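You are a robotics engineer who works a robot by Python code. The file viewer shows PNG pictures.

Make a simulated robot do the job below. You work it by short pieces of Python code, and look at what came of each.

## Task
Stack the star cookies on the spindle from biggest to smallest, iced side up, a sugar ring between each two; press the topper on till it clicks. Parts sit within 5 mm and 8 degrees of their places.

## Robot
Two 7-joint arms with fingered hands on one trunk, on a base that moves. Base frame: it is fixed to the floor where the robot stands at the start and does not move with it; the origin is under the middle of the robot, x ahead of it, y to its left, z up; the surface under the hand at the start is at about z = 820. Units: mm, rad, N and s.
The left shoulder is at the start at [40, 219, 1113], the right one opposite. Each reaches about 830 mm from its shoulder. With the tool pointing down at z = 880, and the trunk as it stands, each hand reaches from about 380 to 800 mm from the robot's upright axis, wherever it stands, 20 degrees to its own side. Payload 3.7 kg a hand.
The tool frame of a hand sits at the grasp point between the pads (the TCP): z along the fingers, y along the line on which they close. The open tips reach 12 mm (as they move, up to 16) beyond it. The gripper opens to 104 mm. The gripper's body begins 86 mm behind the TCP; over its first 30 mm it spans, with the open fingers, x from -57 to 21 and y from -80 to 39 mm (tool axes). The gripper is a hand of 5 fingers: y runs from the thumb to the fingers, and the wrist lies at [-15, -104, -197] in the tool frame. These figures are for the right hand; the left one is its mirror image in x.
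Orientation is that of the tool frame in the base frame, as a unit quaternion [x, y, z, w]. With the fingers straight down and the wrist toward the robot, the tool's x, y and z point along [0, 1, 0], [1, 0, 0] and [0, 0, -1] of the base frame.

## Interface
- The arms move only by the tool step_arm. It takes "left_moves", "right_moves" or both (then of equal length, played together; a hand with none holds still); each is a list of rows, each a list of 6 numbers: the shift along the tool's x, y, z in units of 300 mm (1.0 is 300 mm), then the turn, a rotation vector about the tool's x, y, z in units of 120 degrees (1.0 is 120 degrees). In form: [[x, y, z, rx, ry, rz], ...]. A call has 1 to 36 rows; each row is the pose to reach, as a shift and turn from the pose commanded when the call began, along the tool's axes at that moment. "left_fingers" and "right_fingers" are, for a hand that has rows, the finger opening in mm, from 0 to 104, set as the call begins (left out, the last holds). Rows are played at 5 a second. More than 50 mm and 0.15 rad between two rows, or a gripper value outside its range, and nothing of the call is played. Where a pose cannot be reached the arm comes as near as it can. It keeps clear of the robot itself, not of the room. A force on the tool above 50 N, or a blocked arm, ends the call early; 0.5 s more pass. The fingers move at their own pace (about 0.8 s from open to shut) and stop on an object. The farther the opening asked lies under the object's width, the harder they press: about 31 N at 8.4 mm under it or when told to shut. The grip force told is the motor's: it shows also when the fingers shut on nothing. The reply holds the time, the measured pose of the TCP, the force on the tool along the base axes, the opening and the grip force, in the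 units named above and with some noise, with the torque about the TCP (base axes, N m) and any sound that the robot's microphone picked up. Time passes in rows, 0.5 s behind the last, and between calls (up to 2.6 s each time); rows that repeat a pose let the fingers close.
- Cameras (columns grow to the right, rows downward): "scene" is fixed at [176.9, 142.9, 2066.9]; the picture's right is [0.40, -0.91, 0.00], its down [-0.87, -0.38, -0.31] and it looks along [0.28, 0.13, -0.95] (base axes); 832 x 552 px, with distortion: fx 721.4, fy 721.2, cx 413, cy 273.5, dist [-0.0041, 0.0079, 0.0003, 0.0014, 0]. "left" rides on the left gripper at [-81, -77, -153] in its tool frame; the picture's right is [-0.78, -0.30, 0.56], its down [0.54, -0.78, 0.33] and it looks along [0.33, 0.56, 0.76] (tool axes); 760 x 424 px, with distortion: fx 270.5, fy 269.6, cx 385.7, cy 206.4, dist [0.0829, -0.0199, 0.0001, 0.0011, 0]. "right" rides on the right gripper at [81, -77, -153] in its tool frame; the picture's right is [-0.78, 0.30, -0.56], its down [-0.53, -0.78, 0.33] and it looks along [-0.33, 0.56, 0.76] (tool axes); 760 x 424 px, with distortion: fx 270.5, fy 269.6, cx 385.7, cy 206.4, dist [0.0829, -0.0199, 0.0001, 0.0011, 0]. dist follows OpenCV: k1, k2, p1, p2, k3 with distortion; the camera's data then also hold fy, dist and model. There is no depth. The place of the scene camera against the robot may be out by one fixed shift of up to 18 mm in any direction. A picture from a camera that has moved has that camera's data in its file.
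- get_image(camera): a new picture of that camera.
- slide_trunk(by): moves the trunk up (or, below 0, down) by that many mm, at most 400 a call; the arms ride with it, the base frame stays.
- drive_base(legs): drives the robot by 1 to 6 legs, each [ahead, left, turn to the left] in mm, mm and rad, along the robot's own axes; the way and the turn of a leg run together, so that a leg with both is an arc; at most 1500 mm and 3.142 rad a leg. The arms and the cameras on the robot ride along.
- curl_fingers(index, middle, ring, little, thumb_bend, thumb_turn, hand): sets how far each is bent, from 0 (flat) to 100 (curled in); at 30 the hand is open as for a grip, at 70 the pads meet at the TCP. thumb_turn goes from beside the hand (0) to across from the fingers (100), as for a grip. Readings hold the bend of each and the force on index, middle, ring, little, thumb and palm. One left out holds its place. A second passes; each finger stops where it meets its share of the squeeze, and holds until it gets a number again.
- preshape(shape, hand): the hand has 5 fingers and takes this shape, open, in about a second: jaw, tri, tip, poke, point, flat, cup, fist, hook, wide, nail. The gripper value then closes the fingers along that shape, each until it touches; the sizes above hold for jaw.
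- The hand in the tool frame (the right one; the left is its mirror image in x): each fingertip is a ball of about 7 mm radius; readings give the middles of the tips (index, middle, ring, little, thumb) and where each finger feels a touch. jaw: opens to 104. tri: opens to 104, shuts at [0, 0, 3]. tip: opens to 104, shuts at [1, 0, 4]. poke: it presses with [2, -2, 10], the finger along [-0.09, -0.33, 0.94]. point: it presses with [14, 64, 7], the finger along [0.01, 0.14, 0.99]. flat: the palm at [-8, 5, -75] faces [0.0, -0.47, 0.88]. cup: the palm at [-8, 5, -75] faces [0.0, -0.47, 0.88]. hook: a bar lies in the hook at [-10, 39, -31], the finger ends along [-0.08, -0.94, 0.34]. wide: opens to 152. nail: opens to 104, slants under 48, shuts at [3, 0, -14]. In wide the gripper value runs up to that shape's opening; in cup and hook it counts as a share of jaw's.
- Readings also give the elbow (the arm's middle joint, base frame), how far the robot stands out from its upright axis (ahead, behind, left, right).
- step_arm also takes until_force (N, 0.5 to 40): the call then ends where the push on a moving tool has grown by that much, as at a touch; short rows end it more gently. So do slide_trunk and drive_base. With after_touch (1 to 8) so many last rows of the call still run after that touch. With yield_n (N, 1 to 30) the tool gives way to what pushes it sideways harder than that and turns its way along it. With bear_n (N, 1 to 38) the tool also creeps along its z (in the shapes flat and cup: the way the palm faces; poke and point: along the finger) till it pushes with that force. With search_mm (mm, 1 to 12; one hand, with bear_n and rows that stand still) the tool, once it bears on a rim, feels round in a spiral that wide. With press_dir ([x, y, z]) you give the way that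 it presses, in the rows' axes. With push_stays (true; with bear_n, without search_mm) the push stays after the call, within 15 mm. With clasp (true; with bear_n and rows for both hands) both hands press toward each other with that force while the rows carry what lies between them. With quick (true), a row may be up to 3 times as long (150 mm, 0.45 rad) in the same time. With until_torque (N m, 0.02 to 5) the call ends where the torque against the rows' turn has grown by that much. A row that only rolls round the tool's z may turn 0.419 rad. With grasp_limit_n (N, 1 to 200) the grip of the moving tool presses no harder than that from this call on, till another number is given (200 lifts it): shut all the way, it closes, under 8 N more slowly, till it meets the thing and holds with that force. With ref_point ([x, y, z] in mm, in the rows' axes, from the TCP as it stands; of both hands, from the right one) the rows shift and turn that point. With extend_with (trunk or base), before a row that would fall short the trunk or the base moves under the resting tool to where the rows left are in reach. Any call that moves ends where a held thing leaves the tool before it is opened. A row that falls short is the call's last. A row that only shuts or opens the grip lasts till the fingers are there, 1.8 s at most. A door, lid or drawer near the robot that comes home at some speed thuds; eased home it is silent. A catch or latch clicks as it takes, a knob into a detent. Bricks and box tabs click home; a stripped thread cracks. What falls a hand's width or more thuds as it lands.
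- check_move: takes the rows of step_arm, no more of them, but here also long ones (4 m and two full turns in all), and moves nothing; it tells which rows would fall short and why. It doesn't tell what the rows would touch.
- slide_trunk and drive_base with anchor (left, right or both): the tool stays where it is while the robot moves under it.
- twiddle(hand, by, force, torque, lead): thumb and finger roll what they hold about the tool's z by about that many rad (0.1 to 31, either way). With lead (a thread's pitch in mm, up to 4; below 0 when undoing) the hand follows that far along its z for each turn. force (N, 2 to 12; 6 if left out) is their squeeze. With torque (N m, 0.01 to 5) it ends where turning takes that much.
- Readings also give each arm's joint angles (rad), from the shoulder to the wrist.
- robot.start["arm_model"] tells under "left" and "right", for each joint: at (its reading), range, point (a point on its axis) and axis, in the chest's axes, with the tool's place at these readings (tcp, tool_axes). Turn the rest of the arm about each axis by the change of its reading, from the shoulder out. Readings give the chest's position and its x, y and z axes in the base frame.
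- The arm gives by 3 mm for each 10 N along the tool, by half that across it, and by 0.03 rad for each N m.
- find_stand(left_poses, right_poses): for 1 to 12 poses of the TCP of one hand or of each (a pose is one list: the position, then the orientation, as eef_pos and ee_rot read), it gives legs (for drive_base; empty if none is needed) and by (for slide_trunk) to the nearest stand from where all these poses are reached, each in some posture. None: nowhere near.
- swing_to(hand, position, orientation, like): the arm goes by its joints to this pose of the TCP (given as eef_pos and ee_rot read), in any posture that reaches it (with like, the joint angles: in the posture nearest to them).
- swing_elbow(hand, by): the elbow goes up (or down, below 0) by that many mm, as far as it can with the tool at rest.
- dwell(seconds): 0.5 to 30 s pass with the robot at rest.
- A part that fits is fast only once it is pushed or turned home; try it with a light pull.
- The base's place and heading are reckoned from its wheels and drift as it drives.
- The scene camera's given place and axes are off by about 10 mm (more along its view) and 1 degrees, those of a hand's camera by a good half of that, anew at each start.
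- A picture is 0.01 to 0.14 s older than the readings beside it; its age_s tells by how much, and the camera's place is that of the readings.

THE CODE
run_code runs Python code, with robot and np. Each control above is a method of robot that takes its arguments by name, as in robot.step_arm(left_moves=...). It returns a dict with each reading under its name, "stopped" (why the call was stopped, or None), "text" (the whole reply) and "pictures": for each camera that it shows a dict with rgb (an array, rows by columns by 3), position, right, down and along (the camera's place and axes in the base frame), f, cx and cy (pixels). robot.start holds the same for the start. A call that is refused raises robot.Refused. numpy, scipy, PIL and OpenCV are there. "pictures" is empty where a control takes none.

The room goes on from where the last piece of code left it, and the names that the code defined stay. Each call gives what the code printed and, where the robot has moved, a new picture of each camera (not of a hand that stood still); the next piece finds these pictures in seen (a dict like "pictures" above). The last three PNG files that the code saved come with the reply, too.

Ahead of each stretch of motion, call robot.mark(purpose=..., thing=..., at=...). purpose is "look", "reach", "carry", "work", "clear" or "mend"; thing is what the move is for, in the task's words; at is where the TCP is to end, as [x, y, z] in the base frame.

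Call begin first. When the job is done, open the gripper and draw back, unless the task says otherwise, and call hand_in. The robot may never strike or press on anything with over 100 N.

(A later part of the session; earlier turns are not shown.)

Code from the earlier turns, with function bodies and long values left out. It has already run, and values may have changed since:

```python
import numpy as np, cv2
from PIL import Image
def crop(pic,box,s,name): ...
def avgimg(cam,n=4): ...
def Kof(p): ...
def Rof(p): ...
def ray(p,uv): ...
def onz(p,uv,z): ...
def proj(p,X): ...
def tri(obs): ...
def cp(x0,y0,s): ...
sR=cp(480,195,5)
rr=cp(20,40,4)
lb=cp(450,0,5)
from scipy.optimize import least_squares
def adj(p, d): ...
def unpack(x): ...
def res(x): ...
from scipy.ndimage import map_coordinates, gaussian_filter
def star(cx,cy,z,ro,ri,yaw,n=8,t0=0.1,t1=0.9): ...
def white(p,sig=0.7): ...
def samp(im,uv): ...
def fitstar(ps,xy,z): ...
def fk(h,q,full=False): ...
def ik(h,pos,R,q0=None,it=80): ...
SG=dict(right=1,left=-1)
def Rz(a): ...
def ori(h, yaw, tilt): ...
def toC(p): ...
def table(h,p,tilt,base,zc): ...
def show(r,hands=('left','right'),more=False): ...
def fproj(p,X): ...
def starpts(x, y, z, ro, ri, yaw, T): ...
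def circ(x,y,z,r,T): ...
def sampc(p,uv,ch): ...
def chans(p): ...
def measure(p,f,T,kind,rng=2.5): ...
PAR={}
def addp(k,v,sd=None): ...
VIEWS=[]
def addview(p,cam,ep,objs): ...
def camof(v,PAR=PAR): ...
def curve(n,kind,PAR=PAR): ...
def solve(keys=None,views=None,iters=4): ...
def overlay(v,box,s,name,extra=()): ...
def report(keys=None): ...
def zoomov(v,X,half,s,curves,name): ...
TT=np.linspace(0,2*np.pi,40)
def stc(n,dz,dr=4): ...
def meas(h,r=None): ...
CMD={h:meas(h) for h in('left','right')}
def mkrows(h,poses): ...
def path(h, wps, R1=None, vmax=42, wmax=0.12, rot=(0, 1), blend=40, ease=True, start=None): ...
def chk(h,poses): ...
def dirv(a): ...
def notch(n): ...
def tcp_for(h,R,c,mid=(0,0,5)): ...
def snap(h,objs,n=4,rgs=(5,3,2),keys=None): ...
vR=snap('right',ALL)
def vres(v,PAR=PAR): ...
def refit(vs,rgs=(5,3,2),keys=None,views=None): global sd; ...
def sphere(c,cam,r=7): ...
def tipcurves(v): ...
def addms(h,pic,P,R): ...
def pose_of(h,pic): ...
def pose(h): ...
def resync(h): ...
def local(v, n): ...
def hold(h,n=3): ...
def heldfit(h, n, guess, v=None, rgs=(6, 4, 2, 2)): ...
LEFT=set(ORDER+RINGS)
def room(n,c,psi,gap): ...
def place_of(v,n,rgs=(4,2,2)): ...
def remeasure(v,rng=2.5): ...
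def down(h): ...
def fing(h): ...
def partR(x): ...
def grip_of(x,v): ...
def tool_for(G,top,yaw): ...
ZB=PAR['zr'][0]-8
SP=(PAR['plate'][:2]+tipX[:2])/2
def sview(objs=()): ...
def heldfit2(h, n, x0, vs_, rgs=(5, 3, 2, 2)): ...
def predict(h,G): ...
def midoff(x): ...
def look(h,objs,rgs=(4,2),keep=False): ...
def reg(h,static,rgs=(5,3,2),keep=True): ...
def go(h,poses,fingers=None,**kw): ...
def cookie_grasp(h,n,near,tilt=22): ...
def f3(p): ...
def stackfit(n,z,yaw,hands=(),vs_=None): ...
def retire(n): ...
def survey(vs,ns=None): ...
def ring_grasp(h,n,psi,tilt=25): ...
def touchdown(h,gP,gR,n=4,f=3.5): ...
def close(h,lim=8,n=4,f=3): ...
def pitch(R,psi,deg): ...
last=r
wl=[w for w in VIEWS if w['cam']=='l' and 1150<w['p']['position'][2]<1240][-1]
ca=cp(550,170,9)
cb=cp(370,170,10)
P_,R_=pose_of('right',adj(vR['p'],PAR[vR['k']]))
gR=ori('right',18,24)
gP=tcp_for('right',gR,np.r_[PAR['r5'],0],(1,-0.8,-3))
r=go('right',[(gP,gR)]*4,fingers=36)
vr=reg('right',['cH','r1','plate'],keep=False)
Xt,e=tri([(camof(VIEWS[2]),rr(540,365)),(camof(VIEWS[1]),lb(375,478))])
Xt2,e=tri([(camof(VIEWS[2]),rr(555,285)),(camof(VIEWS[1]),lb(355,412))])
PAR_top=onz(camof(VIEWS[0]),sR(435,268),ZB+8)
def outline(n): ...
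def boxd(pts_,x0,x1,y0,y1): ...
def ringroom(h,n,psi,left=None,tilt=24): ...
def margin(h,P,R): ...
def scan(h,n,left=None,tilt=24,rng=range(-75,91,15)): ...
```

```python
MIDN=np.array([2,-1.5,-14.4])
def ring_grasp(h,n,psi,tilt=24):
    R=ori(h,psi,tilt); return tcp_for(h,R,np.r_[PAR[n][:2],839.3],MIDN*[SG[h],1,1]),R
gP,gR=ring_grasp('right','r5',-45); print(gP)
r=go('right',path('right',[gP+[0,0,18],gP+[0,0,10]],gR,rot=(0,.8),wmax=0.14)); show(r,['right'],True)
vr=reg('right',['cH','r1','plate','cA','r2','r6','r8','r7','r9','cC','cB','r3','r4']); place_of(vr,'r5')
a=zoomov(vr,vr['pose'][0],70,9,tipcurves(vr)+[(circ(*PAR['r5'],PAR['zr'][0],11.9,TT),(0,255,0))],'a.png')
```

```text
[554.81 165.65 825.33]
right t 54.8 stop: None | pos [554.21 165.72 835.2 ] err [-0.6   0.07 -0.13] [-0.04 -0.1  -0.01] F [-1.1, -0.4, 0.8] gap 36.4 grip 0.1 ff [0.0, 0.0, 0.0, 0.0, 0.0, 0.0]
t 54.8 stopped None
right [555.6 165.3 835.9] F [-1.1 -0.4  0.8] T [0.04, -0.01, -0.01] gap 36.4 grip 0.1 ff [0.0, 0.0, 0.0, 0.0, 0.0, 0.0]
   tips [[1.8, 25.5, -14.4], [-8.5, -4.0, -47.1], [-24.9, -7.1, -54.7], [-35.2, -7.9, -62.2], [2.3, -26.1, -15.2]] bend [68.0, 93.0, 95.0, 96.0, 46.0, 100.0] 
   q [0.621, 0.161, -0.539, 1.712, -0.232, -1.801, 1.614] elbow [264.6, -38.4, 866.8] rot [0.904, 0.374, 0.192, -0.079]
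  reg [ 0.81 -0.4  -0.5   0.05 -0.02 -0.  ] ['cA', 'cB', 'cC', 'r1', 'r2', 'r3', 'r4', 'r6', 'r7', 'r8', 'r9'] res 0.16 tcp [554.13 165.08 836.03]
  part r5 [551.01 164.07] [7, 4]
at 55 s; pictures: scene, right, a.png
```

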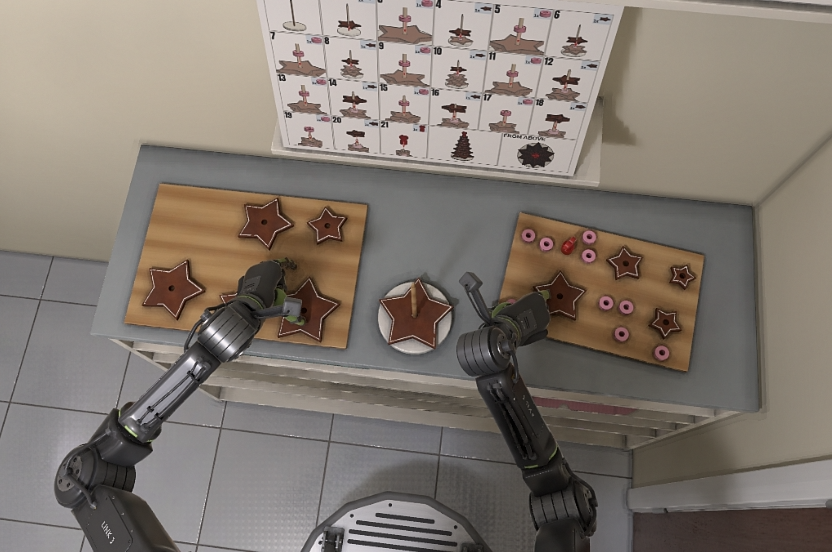

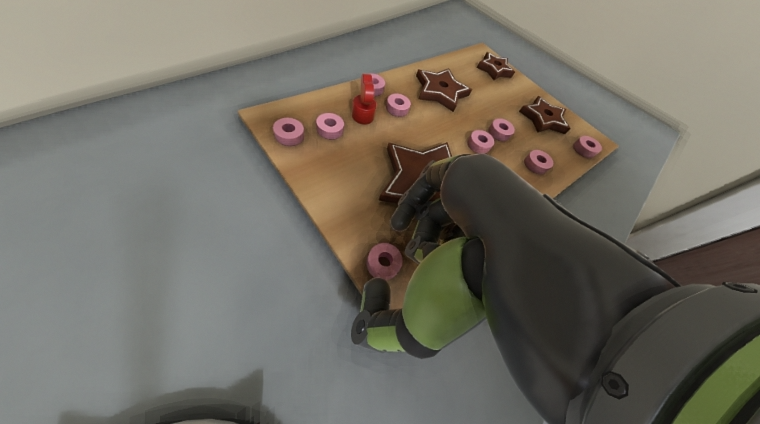

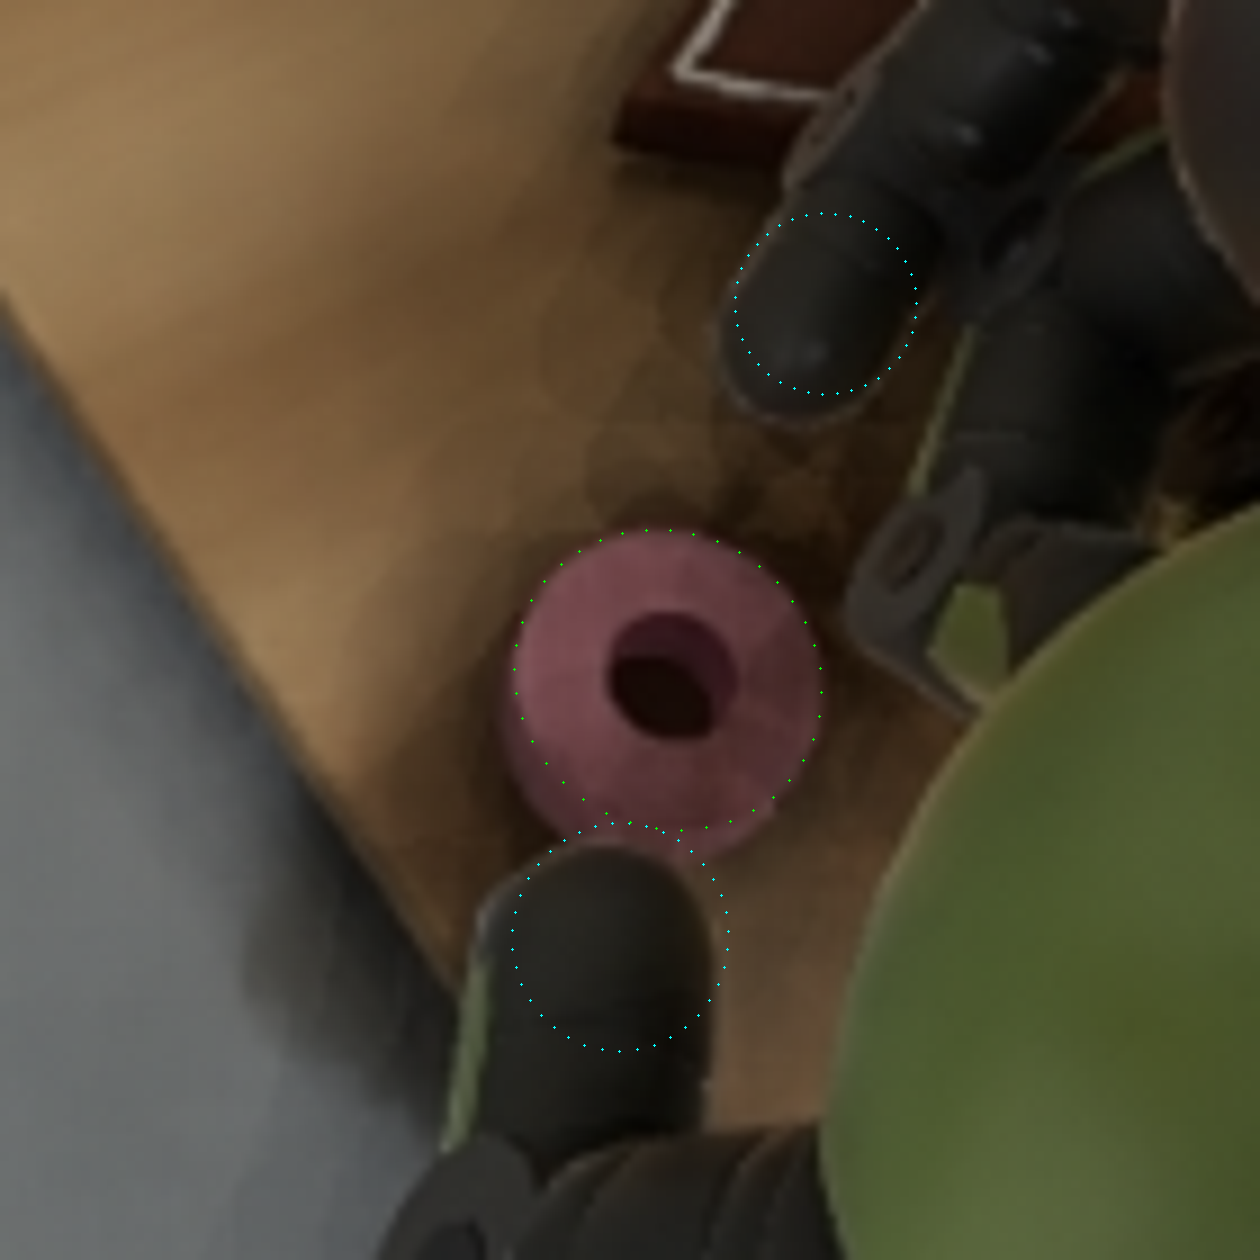

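```python
gP,gR=ring_grasp('right','r5',-45); gP[:2]+=0.5*dirv(-135)[:2]
r=touchdown('right',gP,gR,f=3)
vr=reg('right',['r1','cA','r2','r6','r8','r7','r9','cC','cB','r3','r4'],keep=False); place_of(vr,'r5')
a=zoomov(vr,vr['pose'][0],70,9,tipcurves(vr)+[(circ(*PAR['r5'],PAR['zr'][0],11.9,TT),(0,255,0))],'a.png')
```

```text
right t 56.2 stop: None | pos [555.32 166.1  823.62] err [ 0.75  0.6  -6.71] [-0.31  0.14 -0.36] F [-0.6, 0.4, 1.0] gap 36.4 grip 0.0 ff [0.0, 0.0, 0.0, 0.0, 0.1, 0.0]
   tips [[1.8, 25.5, -14.4], [2.3, -26.1, -15.2]] touch None T [0.0, 0.03, 0.03]
  reg [ 1.14  0.23 -0.16 -0.02 -0.02 -0.11] ['cA', 'cB', 'cC', 'r1', 'r2', 'r3', 'r4', 'r6', 'r7', 'r8', 'r9'] res 0.17 tcp [554.49 165.26 823.84]
  part r5 [550.97 164.14] [9, 6]
at 56 s; pictures: scene, right, a.png
```

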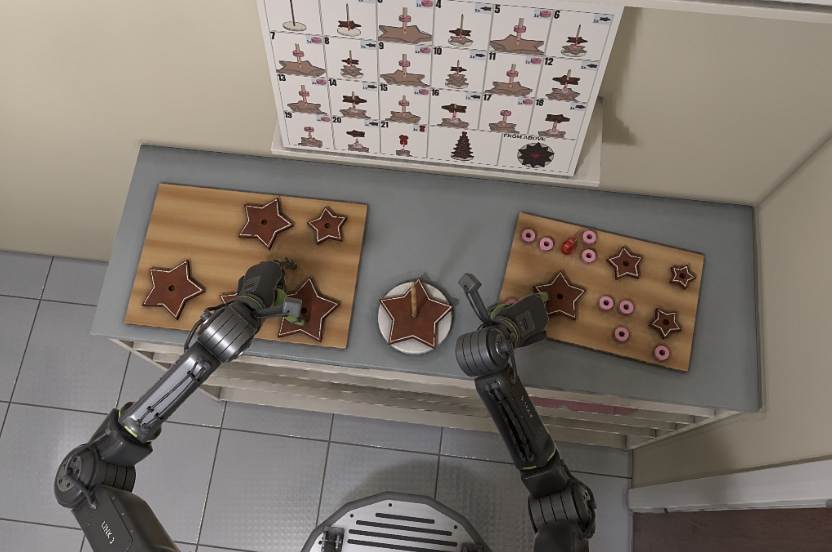

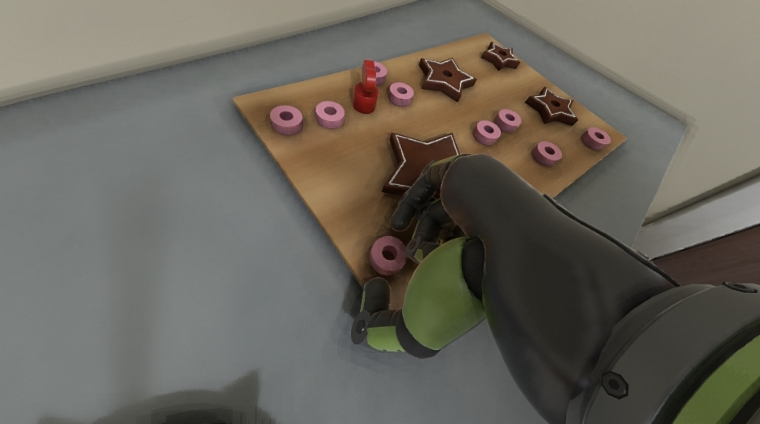

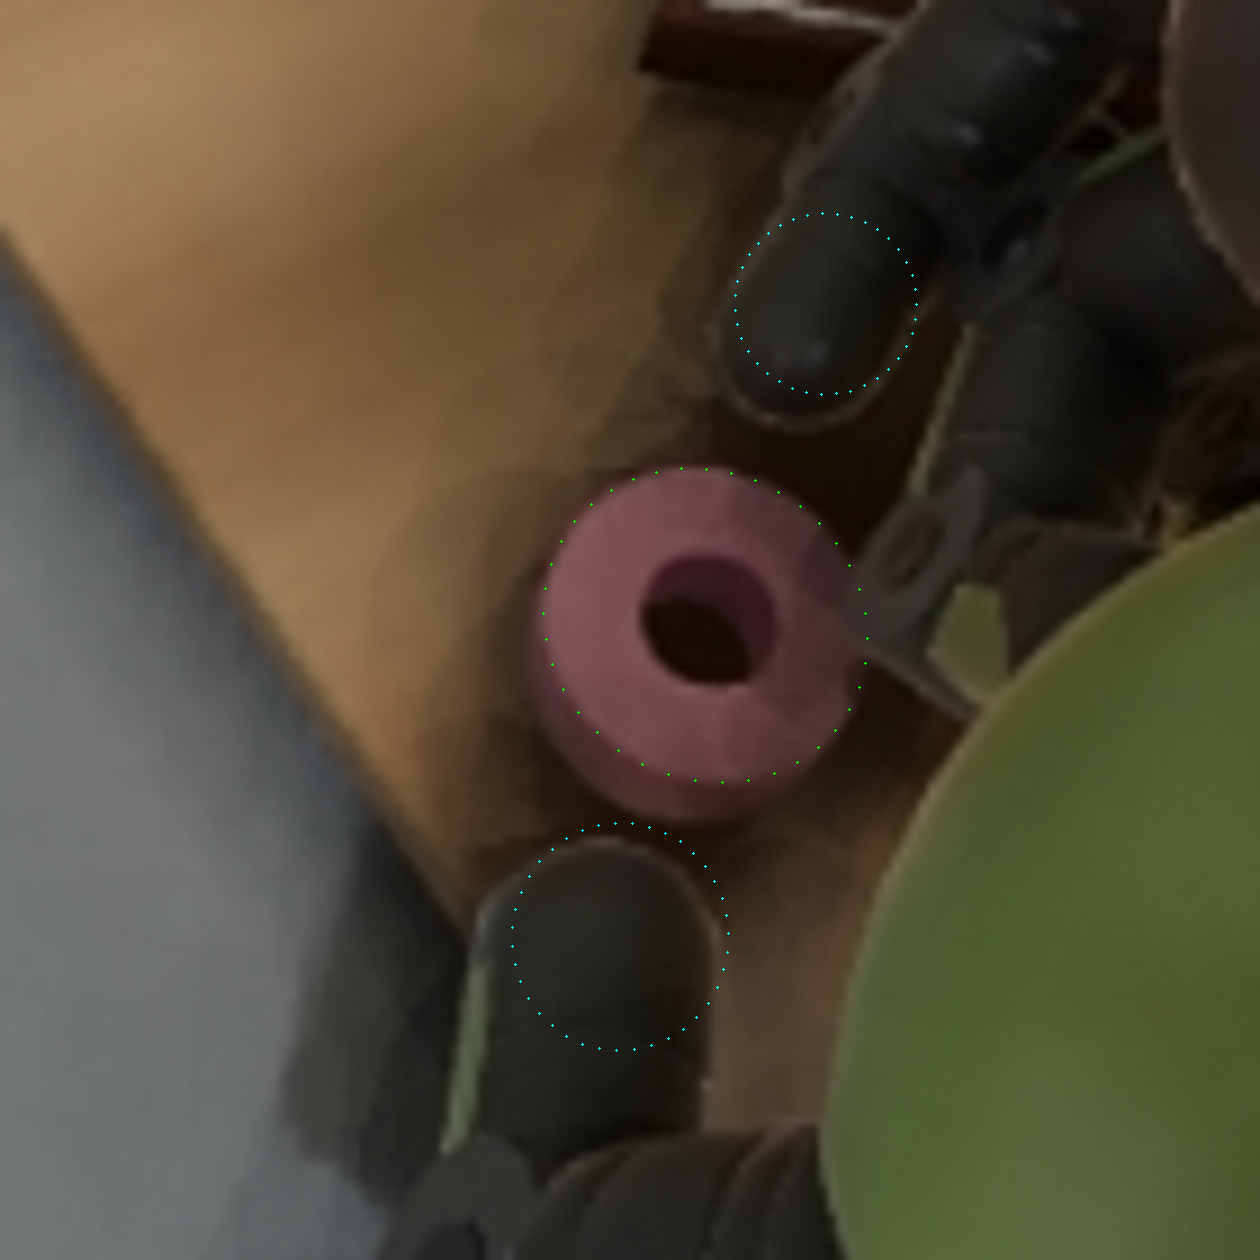

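```python
r=go('right',hold('right',3),bear_n=3,press_dir=down('right')); fing('right')
vr=reg('right',['r1','cA','r2','r6','r8','r7','r9','cC','cB','r3','r4'],keep=False)
```

```text
right t 57.3 stop: None | pos [556.06 165.46 821.61] err [ 1.56  0.2  -2.24] [ 0.11 -0.04 -0.11] F [-0.7, -0.5, 5.0] gap 36.4 grip 0.0 ff [1.2, 0.0, 0.0, 0.1, 3.6, 0.0]
   tips [[1.8, 25.5, -14.4], [2.3, -26.1, -15.2]] touch [[-2.6, 20.0, -8.3], None, None, None, [-2.2, -27.7, -7.9]] T [0.0, 0.09, 0.04]
  reg [ 1.26  0.63 -0.82 -0.04 -0.03 -0.09] ['cA', 'cB', 'cC', 'r1', 'r2', 'r3', 'r4', 'r6', 'r7', 'r8', 'r9'] res 0.19 tcp [554.58 164.98 822.15]
at 57 s; pictures: scene
```

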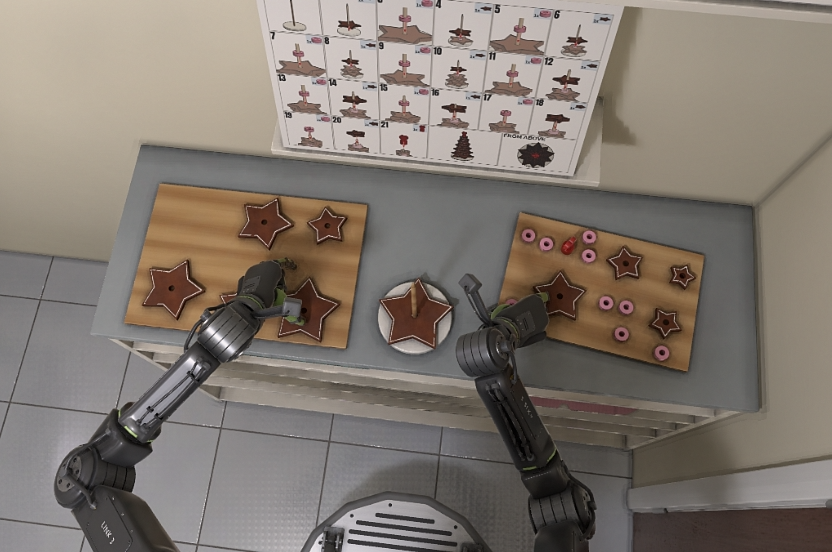

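```python
r=close('right',lim=5,n=4,f=3)
vr=reg('right',['r1','cA','r2','r6','r8','r7','r9','cC','cB','r3','r4'],keep=False); place_of(vr,'r5')
a1=zoomov(vr,[*PAR['r5'],ZB+8],45,9,tipcurves(vr)+[(circ(*PAR['r5'],PAR['zr'][0],11.9,TT),(0,255,0))],None)
robot.mark(purpose='carry',thing='sugar ring',at=f3([*SP,842]))
P0,R0_=CMD['right']; xr=np.r_[PAR['r5'],PAR['zr'][0],0,0,0]; G=grip_of(xr,vr)
r=go('right',[(P0+[0,0,z],R0_) for z in (4,10,18)]); fing('right')
vr=reg('right',['r1','cA','r2','r6','r8','r7','r9','cC','cB','r3','r4'],keep=False)
xb=heldfit2('right','r5',predict('right',G),[vr]); print(xb[:3]-vr['pose'][0],predict('right',G))
a2=zoomov(vr,xb[:3],45,9,tipcurves(vr)+vr['held'],None); Image.fromarray(np.hstack([a1,a2])).save('a.png')
```

```text
right t 58.6 stop: None | pos [555.02 165.93 822.19] err [0.44 0.95 0.04] [-0.05  0.02 -0.08] F [-0.1, 0.8, 3.5] gap 19.1 grip 5.4 ff [6.5, 0.1, 0.0, 0.0, 8.0, 0.0]
   tips [[2.4, 16.2, -13.2], [3.3, -19.2, -15.0]] touch [[-1.3, 12.0, -9.8], None, None, None, [1.2, -14.3, -11.3]] T [0.02, 0.01, 0.02]
  reg [ 1.05  0.9  -0.39  0.06 -0.06 -0.09] ['cA', 'cB', 'cC', 'r1', 'r2', 'r3', 'r4', 'r6', 'r7', 'r8', 'r9'] res 0.18 tcp [553.9  165.49 822.3 ]
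not seen r5
right t 59.6 stop: None | pos [554.31 165.24 839.09] err [ 0.41 -0.25 -1.21] [-0.01  0.08 -0.  ] F [-0.1, 0.3, 0.4] gap 18.8 grip 3.3 ff [3.3, 0.0, 0.0, 0.0, 3.5, 0.0]
   tips [[3.2, 14.9, -12.4], [1.8, -18.6, -15.4]] touch [[0.8, 10.0, -13.0], None, None, None, [3.1, -12.5, -14.0]] T [0.01, 0.01, 0.0]
  reg [ 0.61  0.06 -0.21  0.06 -0.    0.01] ['cA', 'cB', 'cC', 'r1', 'r2', 'r3', 'r4', 'r6', 'r7', 'r8', 'r9'] res 0.17 tcp [554.08 164.76 839.42]
  held r5 ['r'] [549.95 164.7  852.37 -10.86   7.71   0.05] n [11, 10] res 0.55 off spindle [  87.65 -145.75]
[-4.13 -0.06 12.95] [551.15 163.42 852.37  -0.03   0.02   0.  ]
at 60 s; pictures: scene, right, a.png
```

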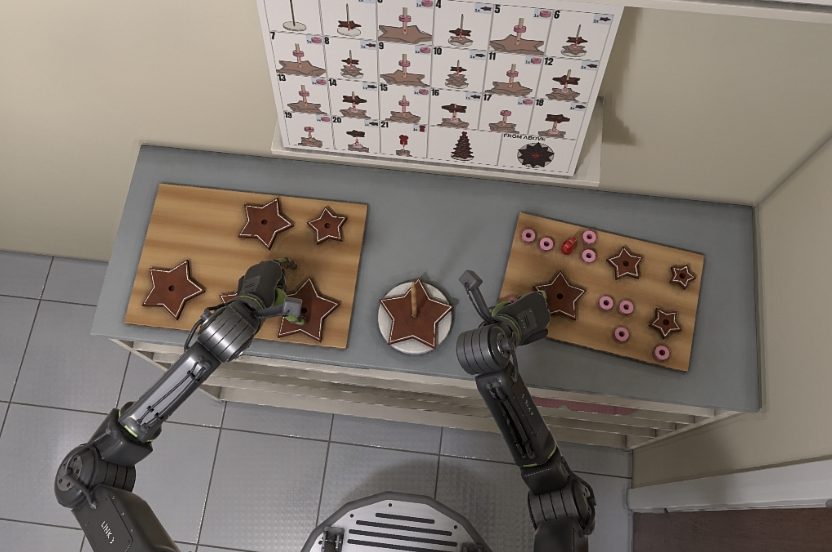

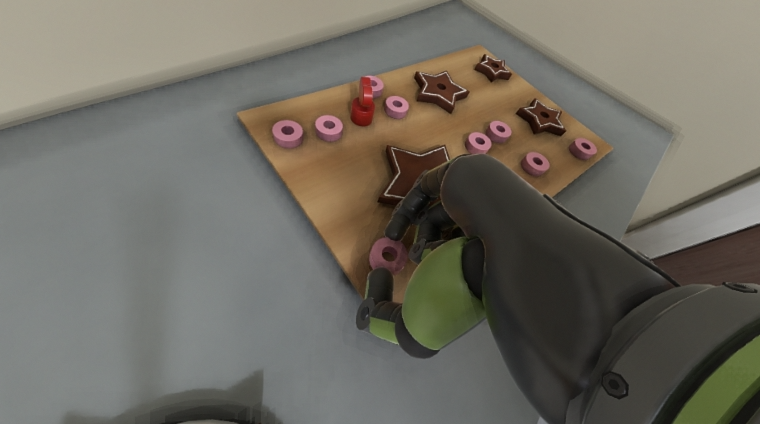

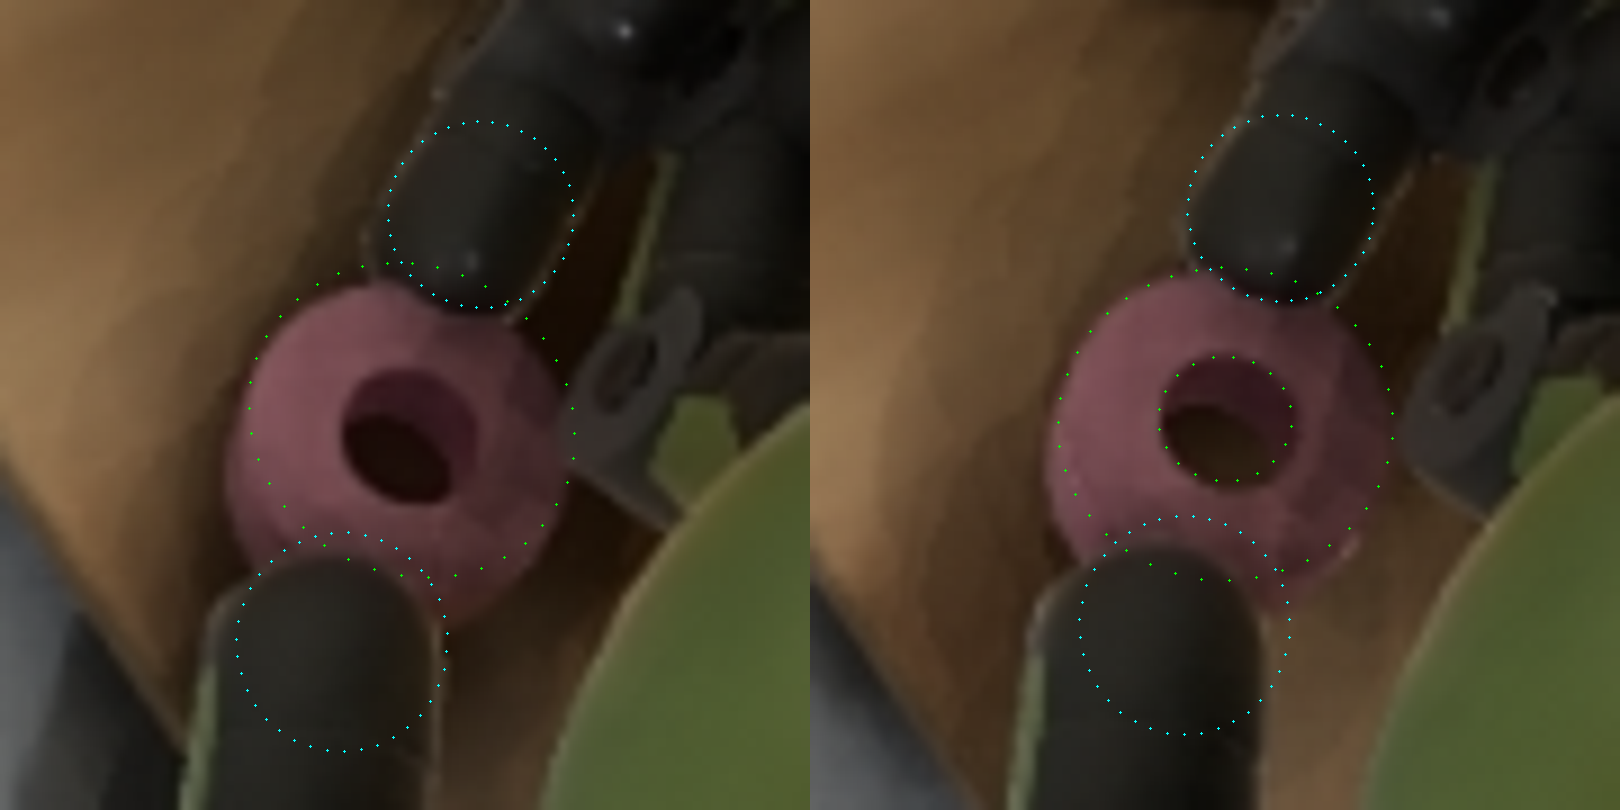

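```python
def edge(img,uv,n,sg,rng,thr):
    S=np.arange(-rng-1,rng+1.01,0.25); t=np.stack([n[:,1],-n[:,0]],1)
    Gd=uv[:,None,None,:]+S[None,:,None,None]*n[:,None,None,:]+np.array([-.7,0,.7])[None,None,:,None]*t[:,None,None,:]
    y=map_coordinates(img,[Gd[...,1],Gd[...,0]],order=3,mode='nearest',prefilter=False).mean(2)
    e=sg*(y[:,6:]-y[:,:-6]); s=S[3:-3]; k=e.argmax(1); j=np.arange(len(k)); ok=(k>0)&(k<e.shape[1]-1)&(e[j,k]>thr); k=np.clip(k,1,e.shape[1]-2)
    den=e[j,k-1]-2*e[j,k]+e[j,k+1]; ds=s[k]+0.125*(e[j,k-1]-e[j,k+1])/np.minimum(den,-1e-6)
    return ok,uv+ds[:,None]*n
RO,RI=12.0,5.0
def ringfit(x0,v,psi=None,sdz=0.7,sdt=6,rgs=(4,3,2,1.5),quiet=False):
    q=camof(v); a=v['p']['rgb'].astype(float); pk=a[...,2]-a[...,1]+.25*(a[...,0]-a[...,1]); br=a[...,0]*.4+a[...,2]*.6
    x=np.array(x0[:5],float); g0=x.copy(); T=np.arange(48)*np.pi/24
    def pts_(x,r,z,T): return circ(0,0,z,r,T)@partR(np.r_[x,0]).T+x[:3]
    for rg in rgs:
        R=partR(np.r_[x,0]); cam=R.T@(q['position']-x[:3]); rad=np.stack([np.cos(T),np.sin(T)],1); facing=rad@cam[:2]/np.linalg.norm(cam[:2])
        free=np.ones(len(T),bool) if psi is None else np.abs(np.cos(T-np.radians(psi)))<0.72
        def thru(z0,z1):
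            p=np.c_[rad*RI,np.full(len(T),z0)]; d=cam-p; w=p+d*((z1-z0)/d[:,2])[:,None]; return np.linalg.norm(w[:,:2],axis=1)
        spec=[(RO,0,(facing<-.1)&free,pk,-1,4),(RO,-8,(facing>.25)&free,pk,-1,4),(RI,-8,thru(-8,0)<RI-1.0,pk,1,4),(RI,0,thru(0,-8)<RI-.6,pk,1,4),(RI,0,thru(0,-8)>RI+1.3,br,1,4)]
        M=[]
        for r_,z,sel,img,sg,thr in spec:
            Ts=T[sel]
            if len(Ts)==0: continue
            uv=fproj(q,pts_(x,r_,z,Ts)); t=fproj(q,pts_(x,r_,z,Ts+.01))-uv; t/=np.linalg.norm(t,axis=1,keepdims=True); n=np.stack([-t[:,1],t[:,0]],1)
            ok,m=edge(img,uv,n,sg,rg if r_==RO else min(rg,2.5),thr); M.append((r_,z,Ts[ok],m[ok],n[ok]))
        def f(x): return np.concatenate([((fproj(q,pts_(x,r_,z,Ts))-m)*n).sum(1)/.4 for r_,z,Ts,m,n in M if len(Ts)]+[(x-g0)/[6,6,sdz,sdt,sdt]])
        s_=least_squares(f,x,loss='soft_l1'); x=s_.x
    v['held']=[(pts_(x,r_,z,T[sel]),(0,255,0) if z==0 else (255,255,0)) for r_,z,sel,*_ in spec if sel.any()]
    if not quiet: print('  ring',x,[len(m[2]) for m in M],'res',np.median(np.abs(s_.fun)).round(2),'off spindle',x[:2]-SP)
    return np.r_[x,0]
for n in ('r1','r2','r6'): ringfit(np.r_[PAR[n],PAR['zr'][0],0,0],vr)
ringfit(np.r_[PAR['r5'],PAR['zr'][0],0,0],VIEWS[-1],-45)
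xb=ringfit(predict('right',G),vr,-45)
a=zoomov(vr,xb[:3],35,16,vr['held'],'a.png')
```

```text
ring [685.75 186.73 835.57  -0.28  -1.53] [22, 20, 0, 9, 34] res 0.24 off spindle [ 223.45 -123.72]
  ring [683.54 151.21 835.54  -0.74  -1.9 ] [23, 20, 0, 8, 35] res 0.18 off spindle [ 221.24 -159.24]
  ring [623.96  15.42 835.01   0.73   0.21] [23, 15, 44] res 0.28 off spindle [ 161.66 -295.03]
  ring [551.01 163.86 835.28   1.74   2.37] [12, 10, 15, 13, 25] res 0.25 off spindle [  88.71 -146.6 ]
  ring [549.6  164.5  852.4    2.36   3.46] [12, 9, 14, 14, 27] res 0.4 off spindle [  87.3  -145.95]
at 60 s; pictures: a.png
```

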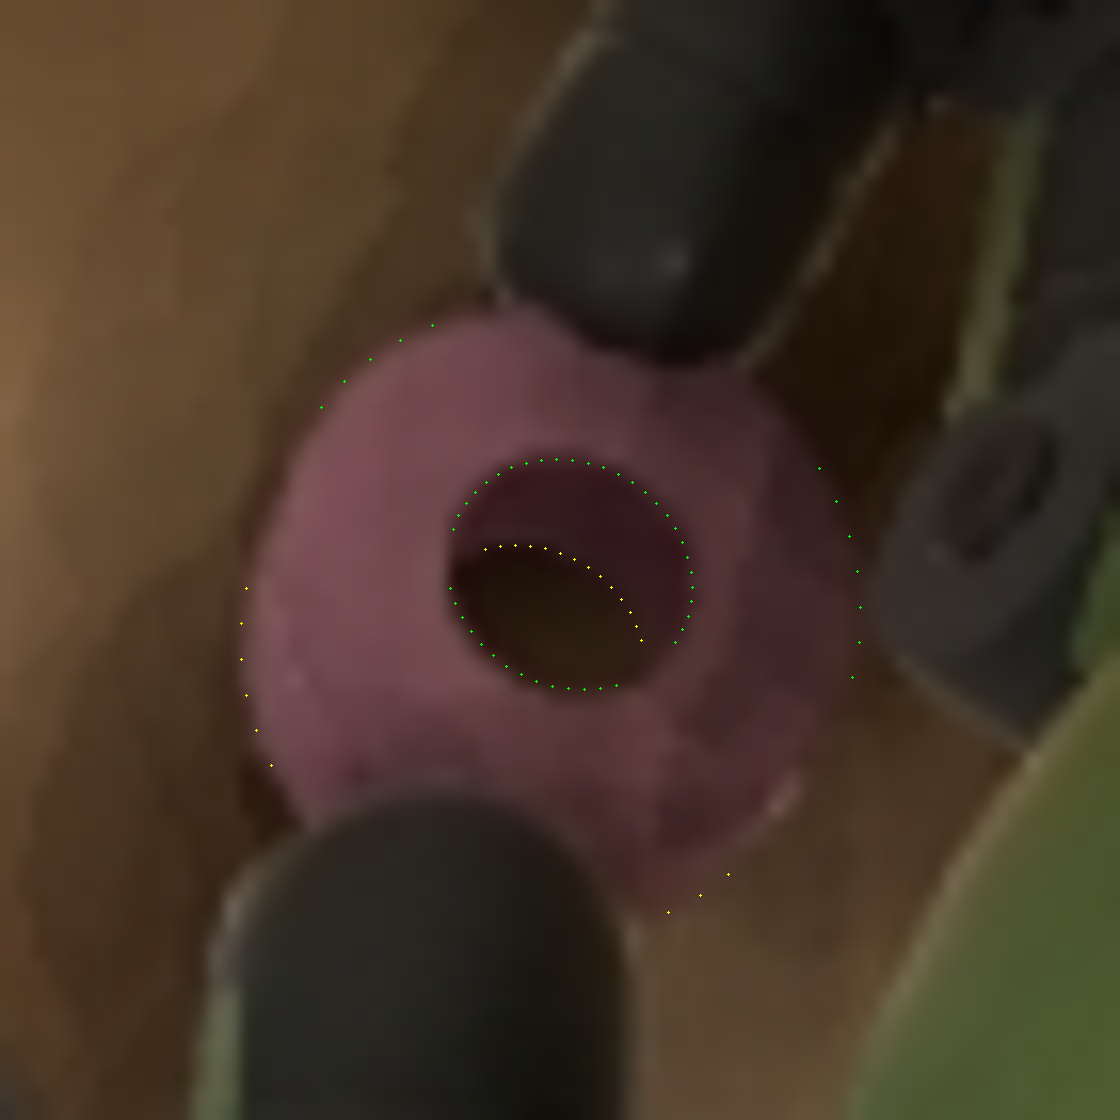

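```python
ZT=1018.0; ZTOP=843.6   # spindle tip; top of the stack
def ring_grip(xb,v): x=xb.copy(); x[3:5]=0; return grip_of(x,v)
def carry(h,G,yaw,clear=10,lead=85,vmax=38,first=70):
    Pt,Rt=tool_for(G,[*SP,ZT+8+clear],yaw); P0=CMD[h][0]; d=Pt-P0; d[2]=0; L=np.linalg.norm(d); u=d/L
    pp=path(h,[P0+[0,0,first]+u*min(15,L*.1),Pt-u*min(lead,L*.5)+[0,0,6],Pt],Rt,vmax=vmax,rot=(0.05,.85),blend=70,wmax=.13)
    return pp
G=ring_grip(xb,vr); LEFT.discard('r5')
pp=carry('right',G,65,lead=55); print(len(pp),[p[0].round(0) for p in pp]); chk('right',pp+[(pp[-1][0]-[0,0,185],pp[-1][1])])
r=go('right',pp); fing('right')
def statics(): return [n for n in LEFT if n!='top']+['plate']
vr=reg('right',statics()); xb=ringfit(predict('right',G),vr,20)
spc=[(circ(*SP,z,4,TT),(0,0,255)) for z in (ZTOP,ZT-12)]+[(circ(*SP,ZT,1.3,TT),(255,0,0))]
a=zoomov(vr,xb[:3],45,12,vr['held']+spc,'a.png')
vs=sview(); a=zoomov(vs,xb[:3],50,10,[(circ(*xb[:3],12,TT),(0,255,0))]+spc,'b.png')
```

```text
15 [array([554., 165., 843.]), array([553., 167., 853.]), array([551., 170., 869.]), array([548., 176., 891.]), array([542., 185., 913.]), array([535., 197., 933.]), array([527., 210., 952.]), array([519., 224., 971.]), array([510., 238., 989.]), array([ 501.,  253., 1006.]), array([ 491.,  270., 1020.]), array([ 479.,  289., 1026.]), array([ 471.,  303., 1025.]), array([ 466.,  311., 1023.]), array([ 464.,  315., 1023.])]
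every row is in reach
right fingertips at the last pose, as now bent (base frame): [[480.0, 317.0, 850.0], [472.0, 286.0, 883.0], [475.0, 268.0, 883.0], [479.0, 255.0, 884.0], [449.0, 304.0, 852.0]]
right t 63.7 stop: None | pos [ 465.01  314.84 1021.36] err [ 1.05  0.22 -1.66] [ 0.22  0.11 -0.12] F [-0.5, -0.4, 0.3] gap 18.7 grip 2.7 ff [3.1, 0.0, 0.0, 0.0, 3.1, 0.1]
   tips [[3.2, 14.9, -12.4], [3.5, -20.2, -15.6]] touch [[0.8, 10.1, -13.3], None, None, None, [3.8, -13.0, -12.9]] T [0.01, -0.01, 0.02]
  reg [ 1.02 -0.21 -0.49  0.07  0.    0.02] ['cF', 'cG', 'cH', 'cI', 'cJ', 'plate'] res 0.18 tcp [ 465.64  314.22 1022.15]
  ring [ 464.07  310.59 1034.28    0.49    1.87] [11, 7, 14, 15, 25] res 0.35 off spindle [1.77 0.13]
at 64 s; pictures: scene, right, a.png, b.png
```

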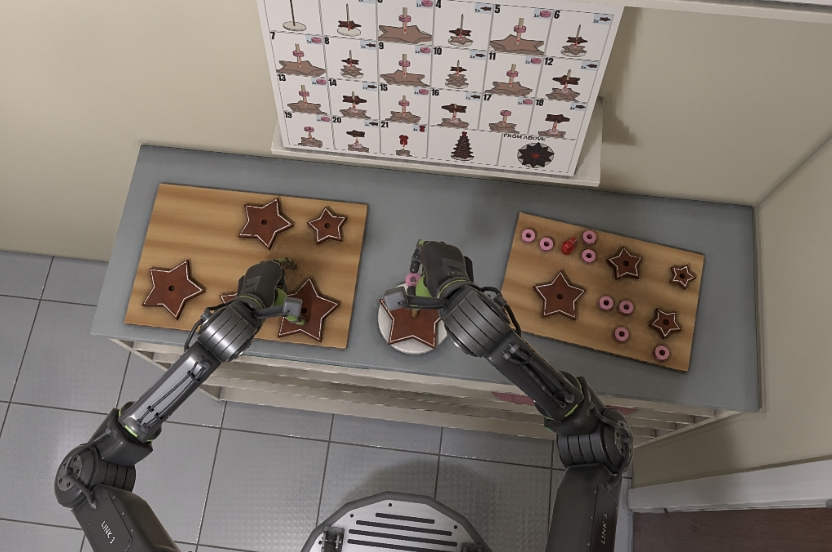

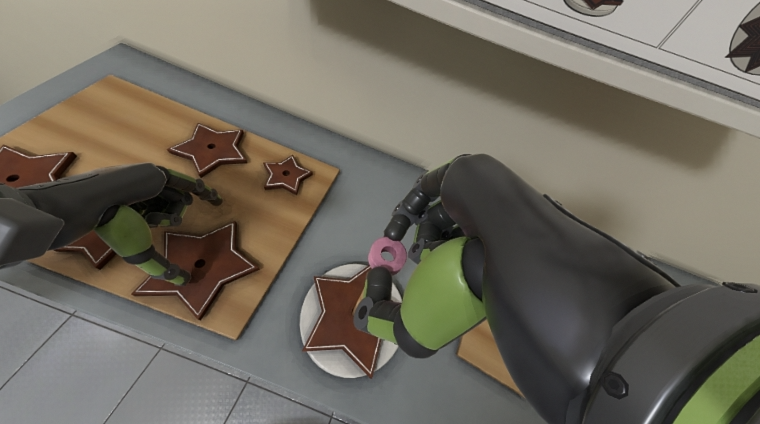

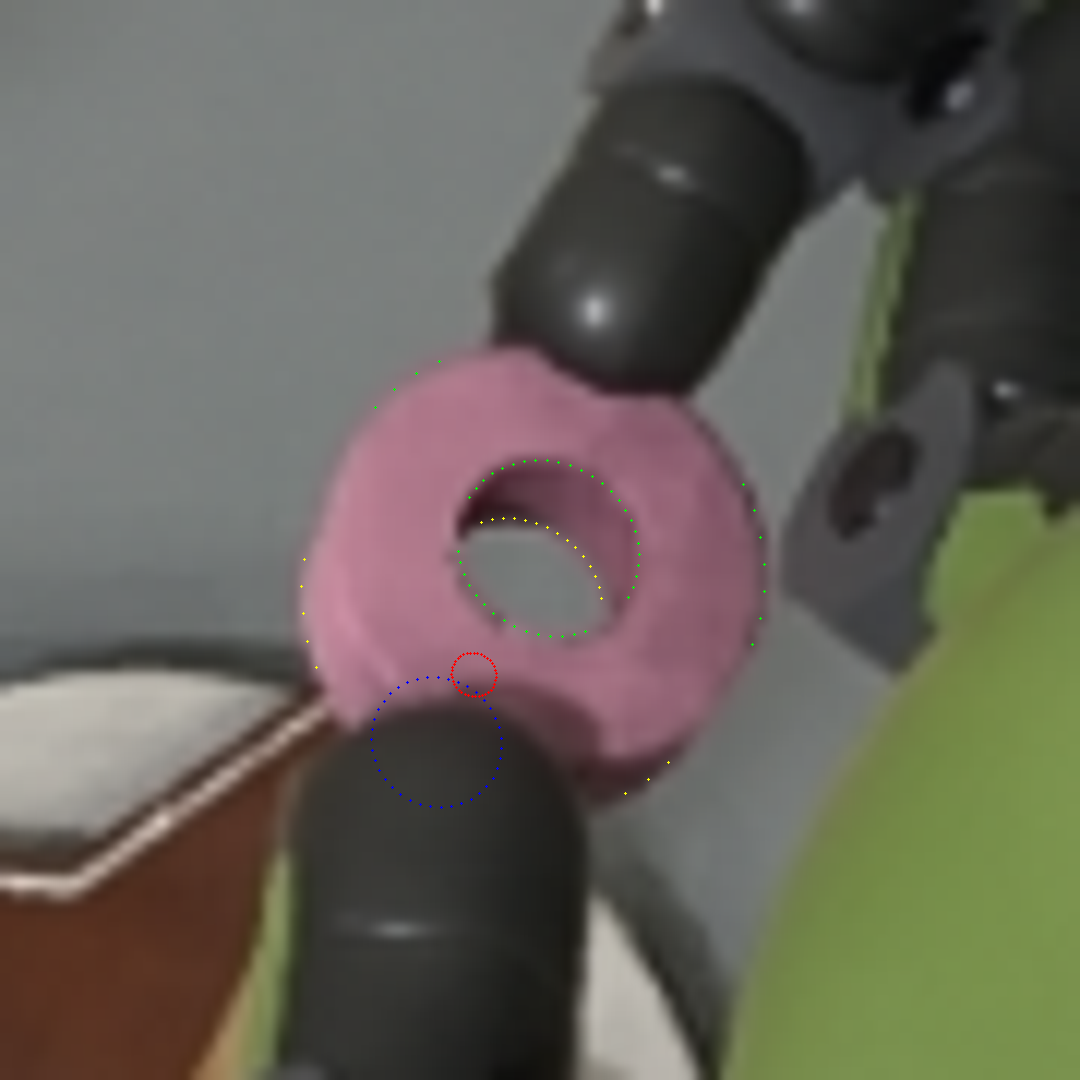

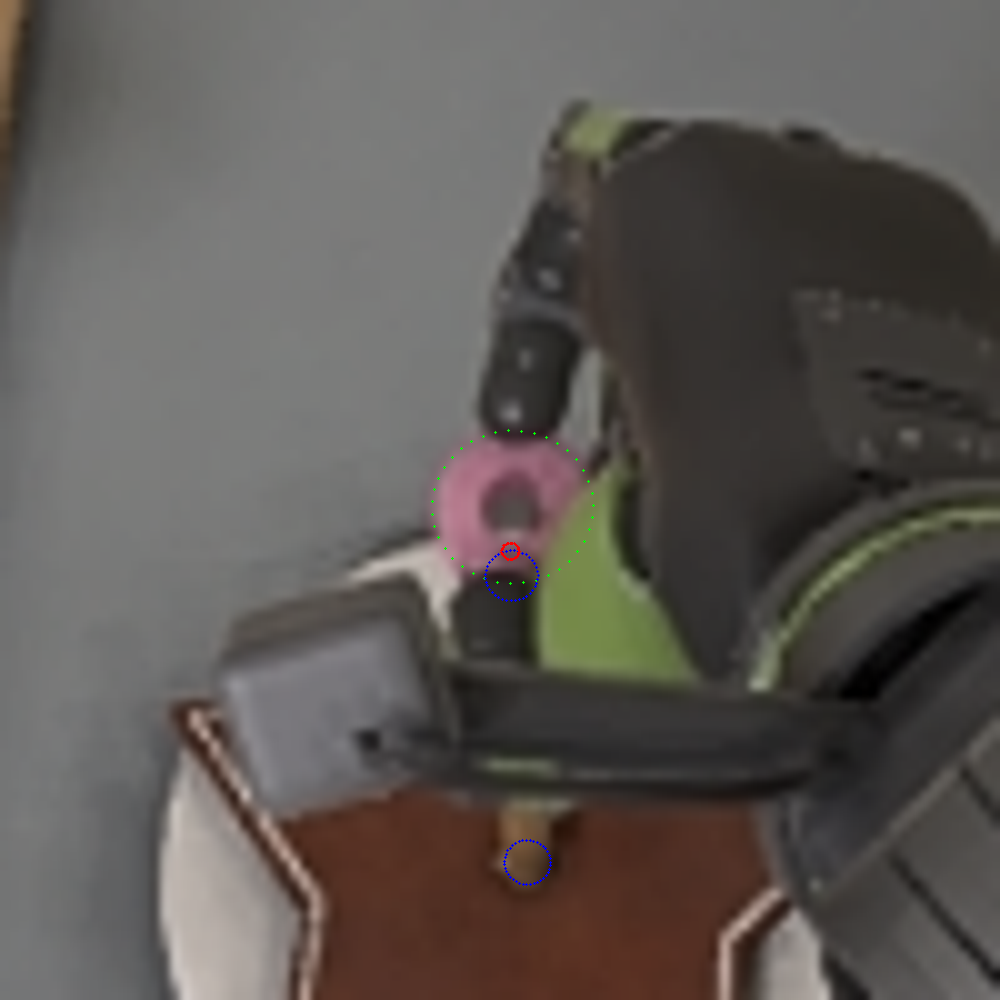

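```python
def thread(h,xb,depth=32,f=3.5):
    P0,R0_=CMD[h]; d=midoff(xb); print('  correct',d[:2])
    r=go(h,[(P0+d*min(1,z/6)-[0,0,z],R0_) for z in np.arange(4,depth+1,4.)],until_force=f); fing(h); return r
G=grip_of(xb,vr)
r=thread('right',xb)
vr=reg('right',statics(),keep=False); xb=ringfit(predict('right',G),vr,20)
a1=zoomov(vr,xb[:3],45,9,vr['held']+spc,None)
if not r['stopped']:
    P0,R0_=CMD['right']; d=midoff(xb)
    r=go('right',path('right',[P0+d-[0,0,15],P0+d-[0,0,80]],vmax=16)); fing('right')
    vr=reg('right',statics(),keep=False); xb=ringfit(predict('right',G),vr,20)
a2=zoomov(vr,xb[:3],45,9,vr['held']+spc,None); Image.fromarray(np.hstack([a1,a2])).save('a.png')
```

```text
correct [-1.64 -0.17]
right t 65.6 stop: None | pos [463.94 315.61 990.35] err [-0.07  1.55  0.2 ] [ 0.04  0.15 -0.07] F [0.0, -0.4, 0.0] gap 18.8 grip 3.1 ff [3.1, 0.1, 0.1, 0.1, 3.3, 0.1]
   tips [[2.7, 14.9, -14.5], [2.5, -20.5, -13.9]] touch [[0.7, 9.3, -11.9], None, None, None, [4.4, -13.6, -13.0]] T [-0.01, 0.03, -0.01]
  reg [ 1.27 -0.27 -0.04  0.1   0.1  -0.1 ] ['cF', 'cG', 'cH', 'cI', 'cJ', 'plate'] res 0.18 tcp [465.3  314.67 990.97]
  ring [ 463.61  311.   1002.56    2.72   -6.24] [11, 8, 5, 15, 12] res 0.54 off spindle [1.31 0.55]
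right t 67.3 stop: None | pos [462.81 313.2  911.01] err [-0.75 -0.73  0.04] [-0.03  0.17 -0.09] F [0.8, 1.9, 0.4] gap 18.8 grip 2.7 ff [3.6, 0.0, 0.2, 0.0, 3.0, 0.1]
   tips [[2.7, 14.9, -14.5], [3.4, -19.6, -15.3]] touch [[2.1, 9.8, -11.6], None, None, None, [4.4, -12.0, -14.4]] T [0.0, -0.02, -0.03]
  reg [ 0.57  0.01 -0.16  0.12 -0.05 -0.08] ['cB', 'cF', 'cG', 'cH', 'plate', 'r3'] res 0.22 tcp [463.25 313.06 911.36]
  ring [462.14 309.61 922.73  -0.53   1.5 ] [10, 8, 2, 14, 20] res 0.43 off spindle [-0.16 -0.85]
at 67 s; pictures: scene, right, a.png
```

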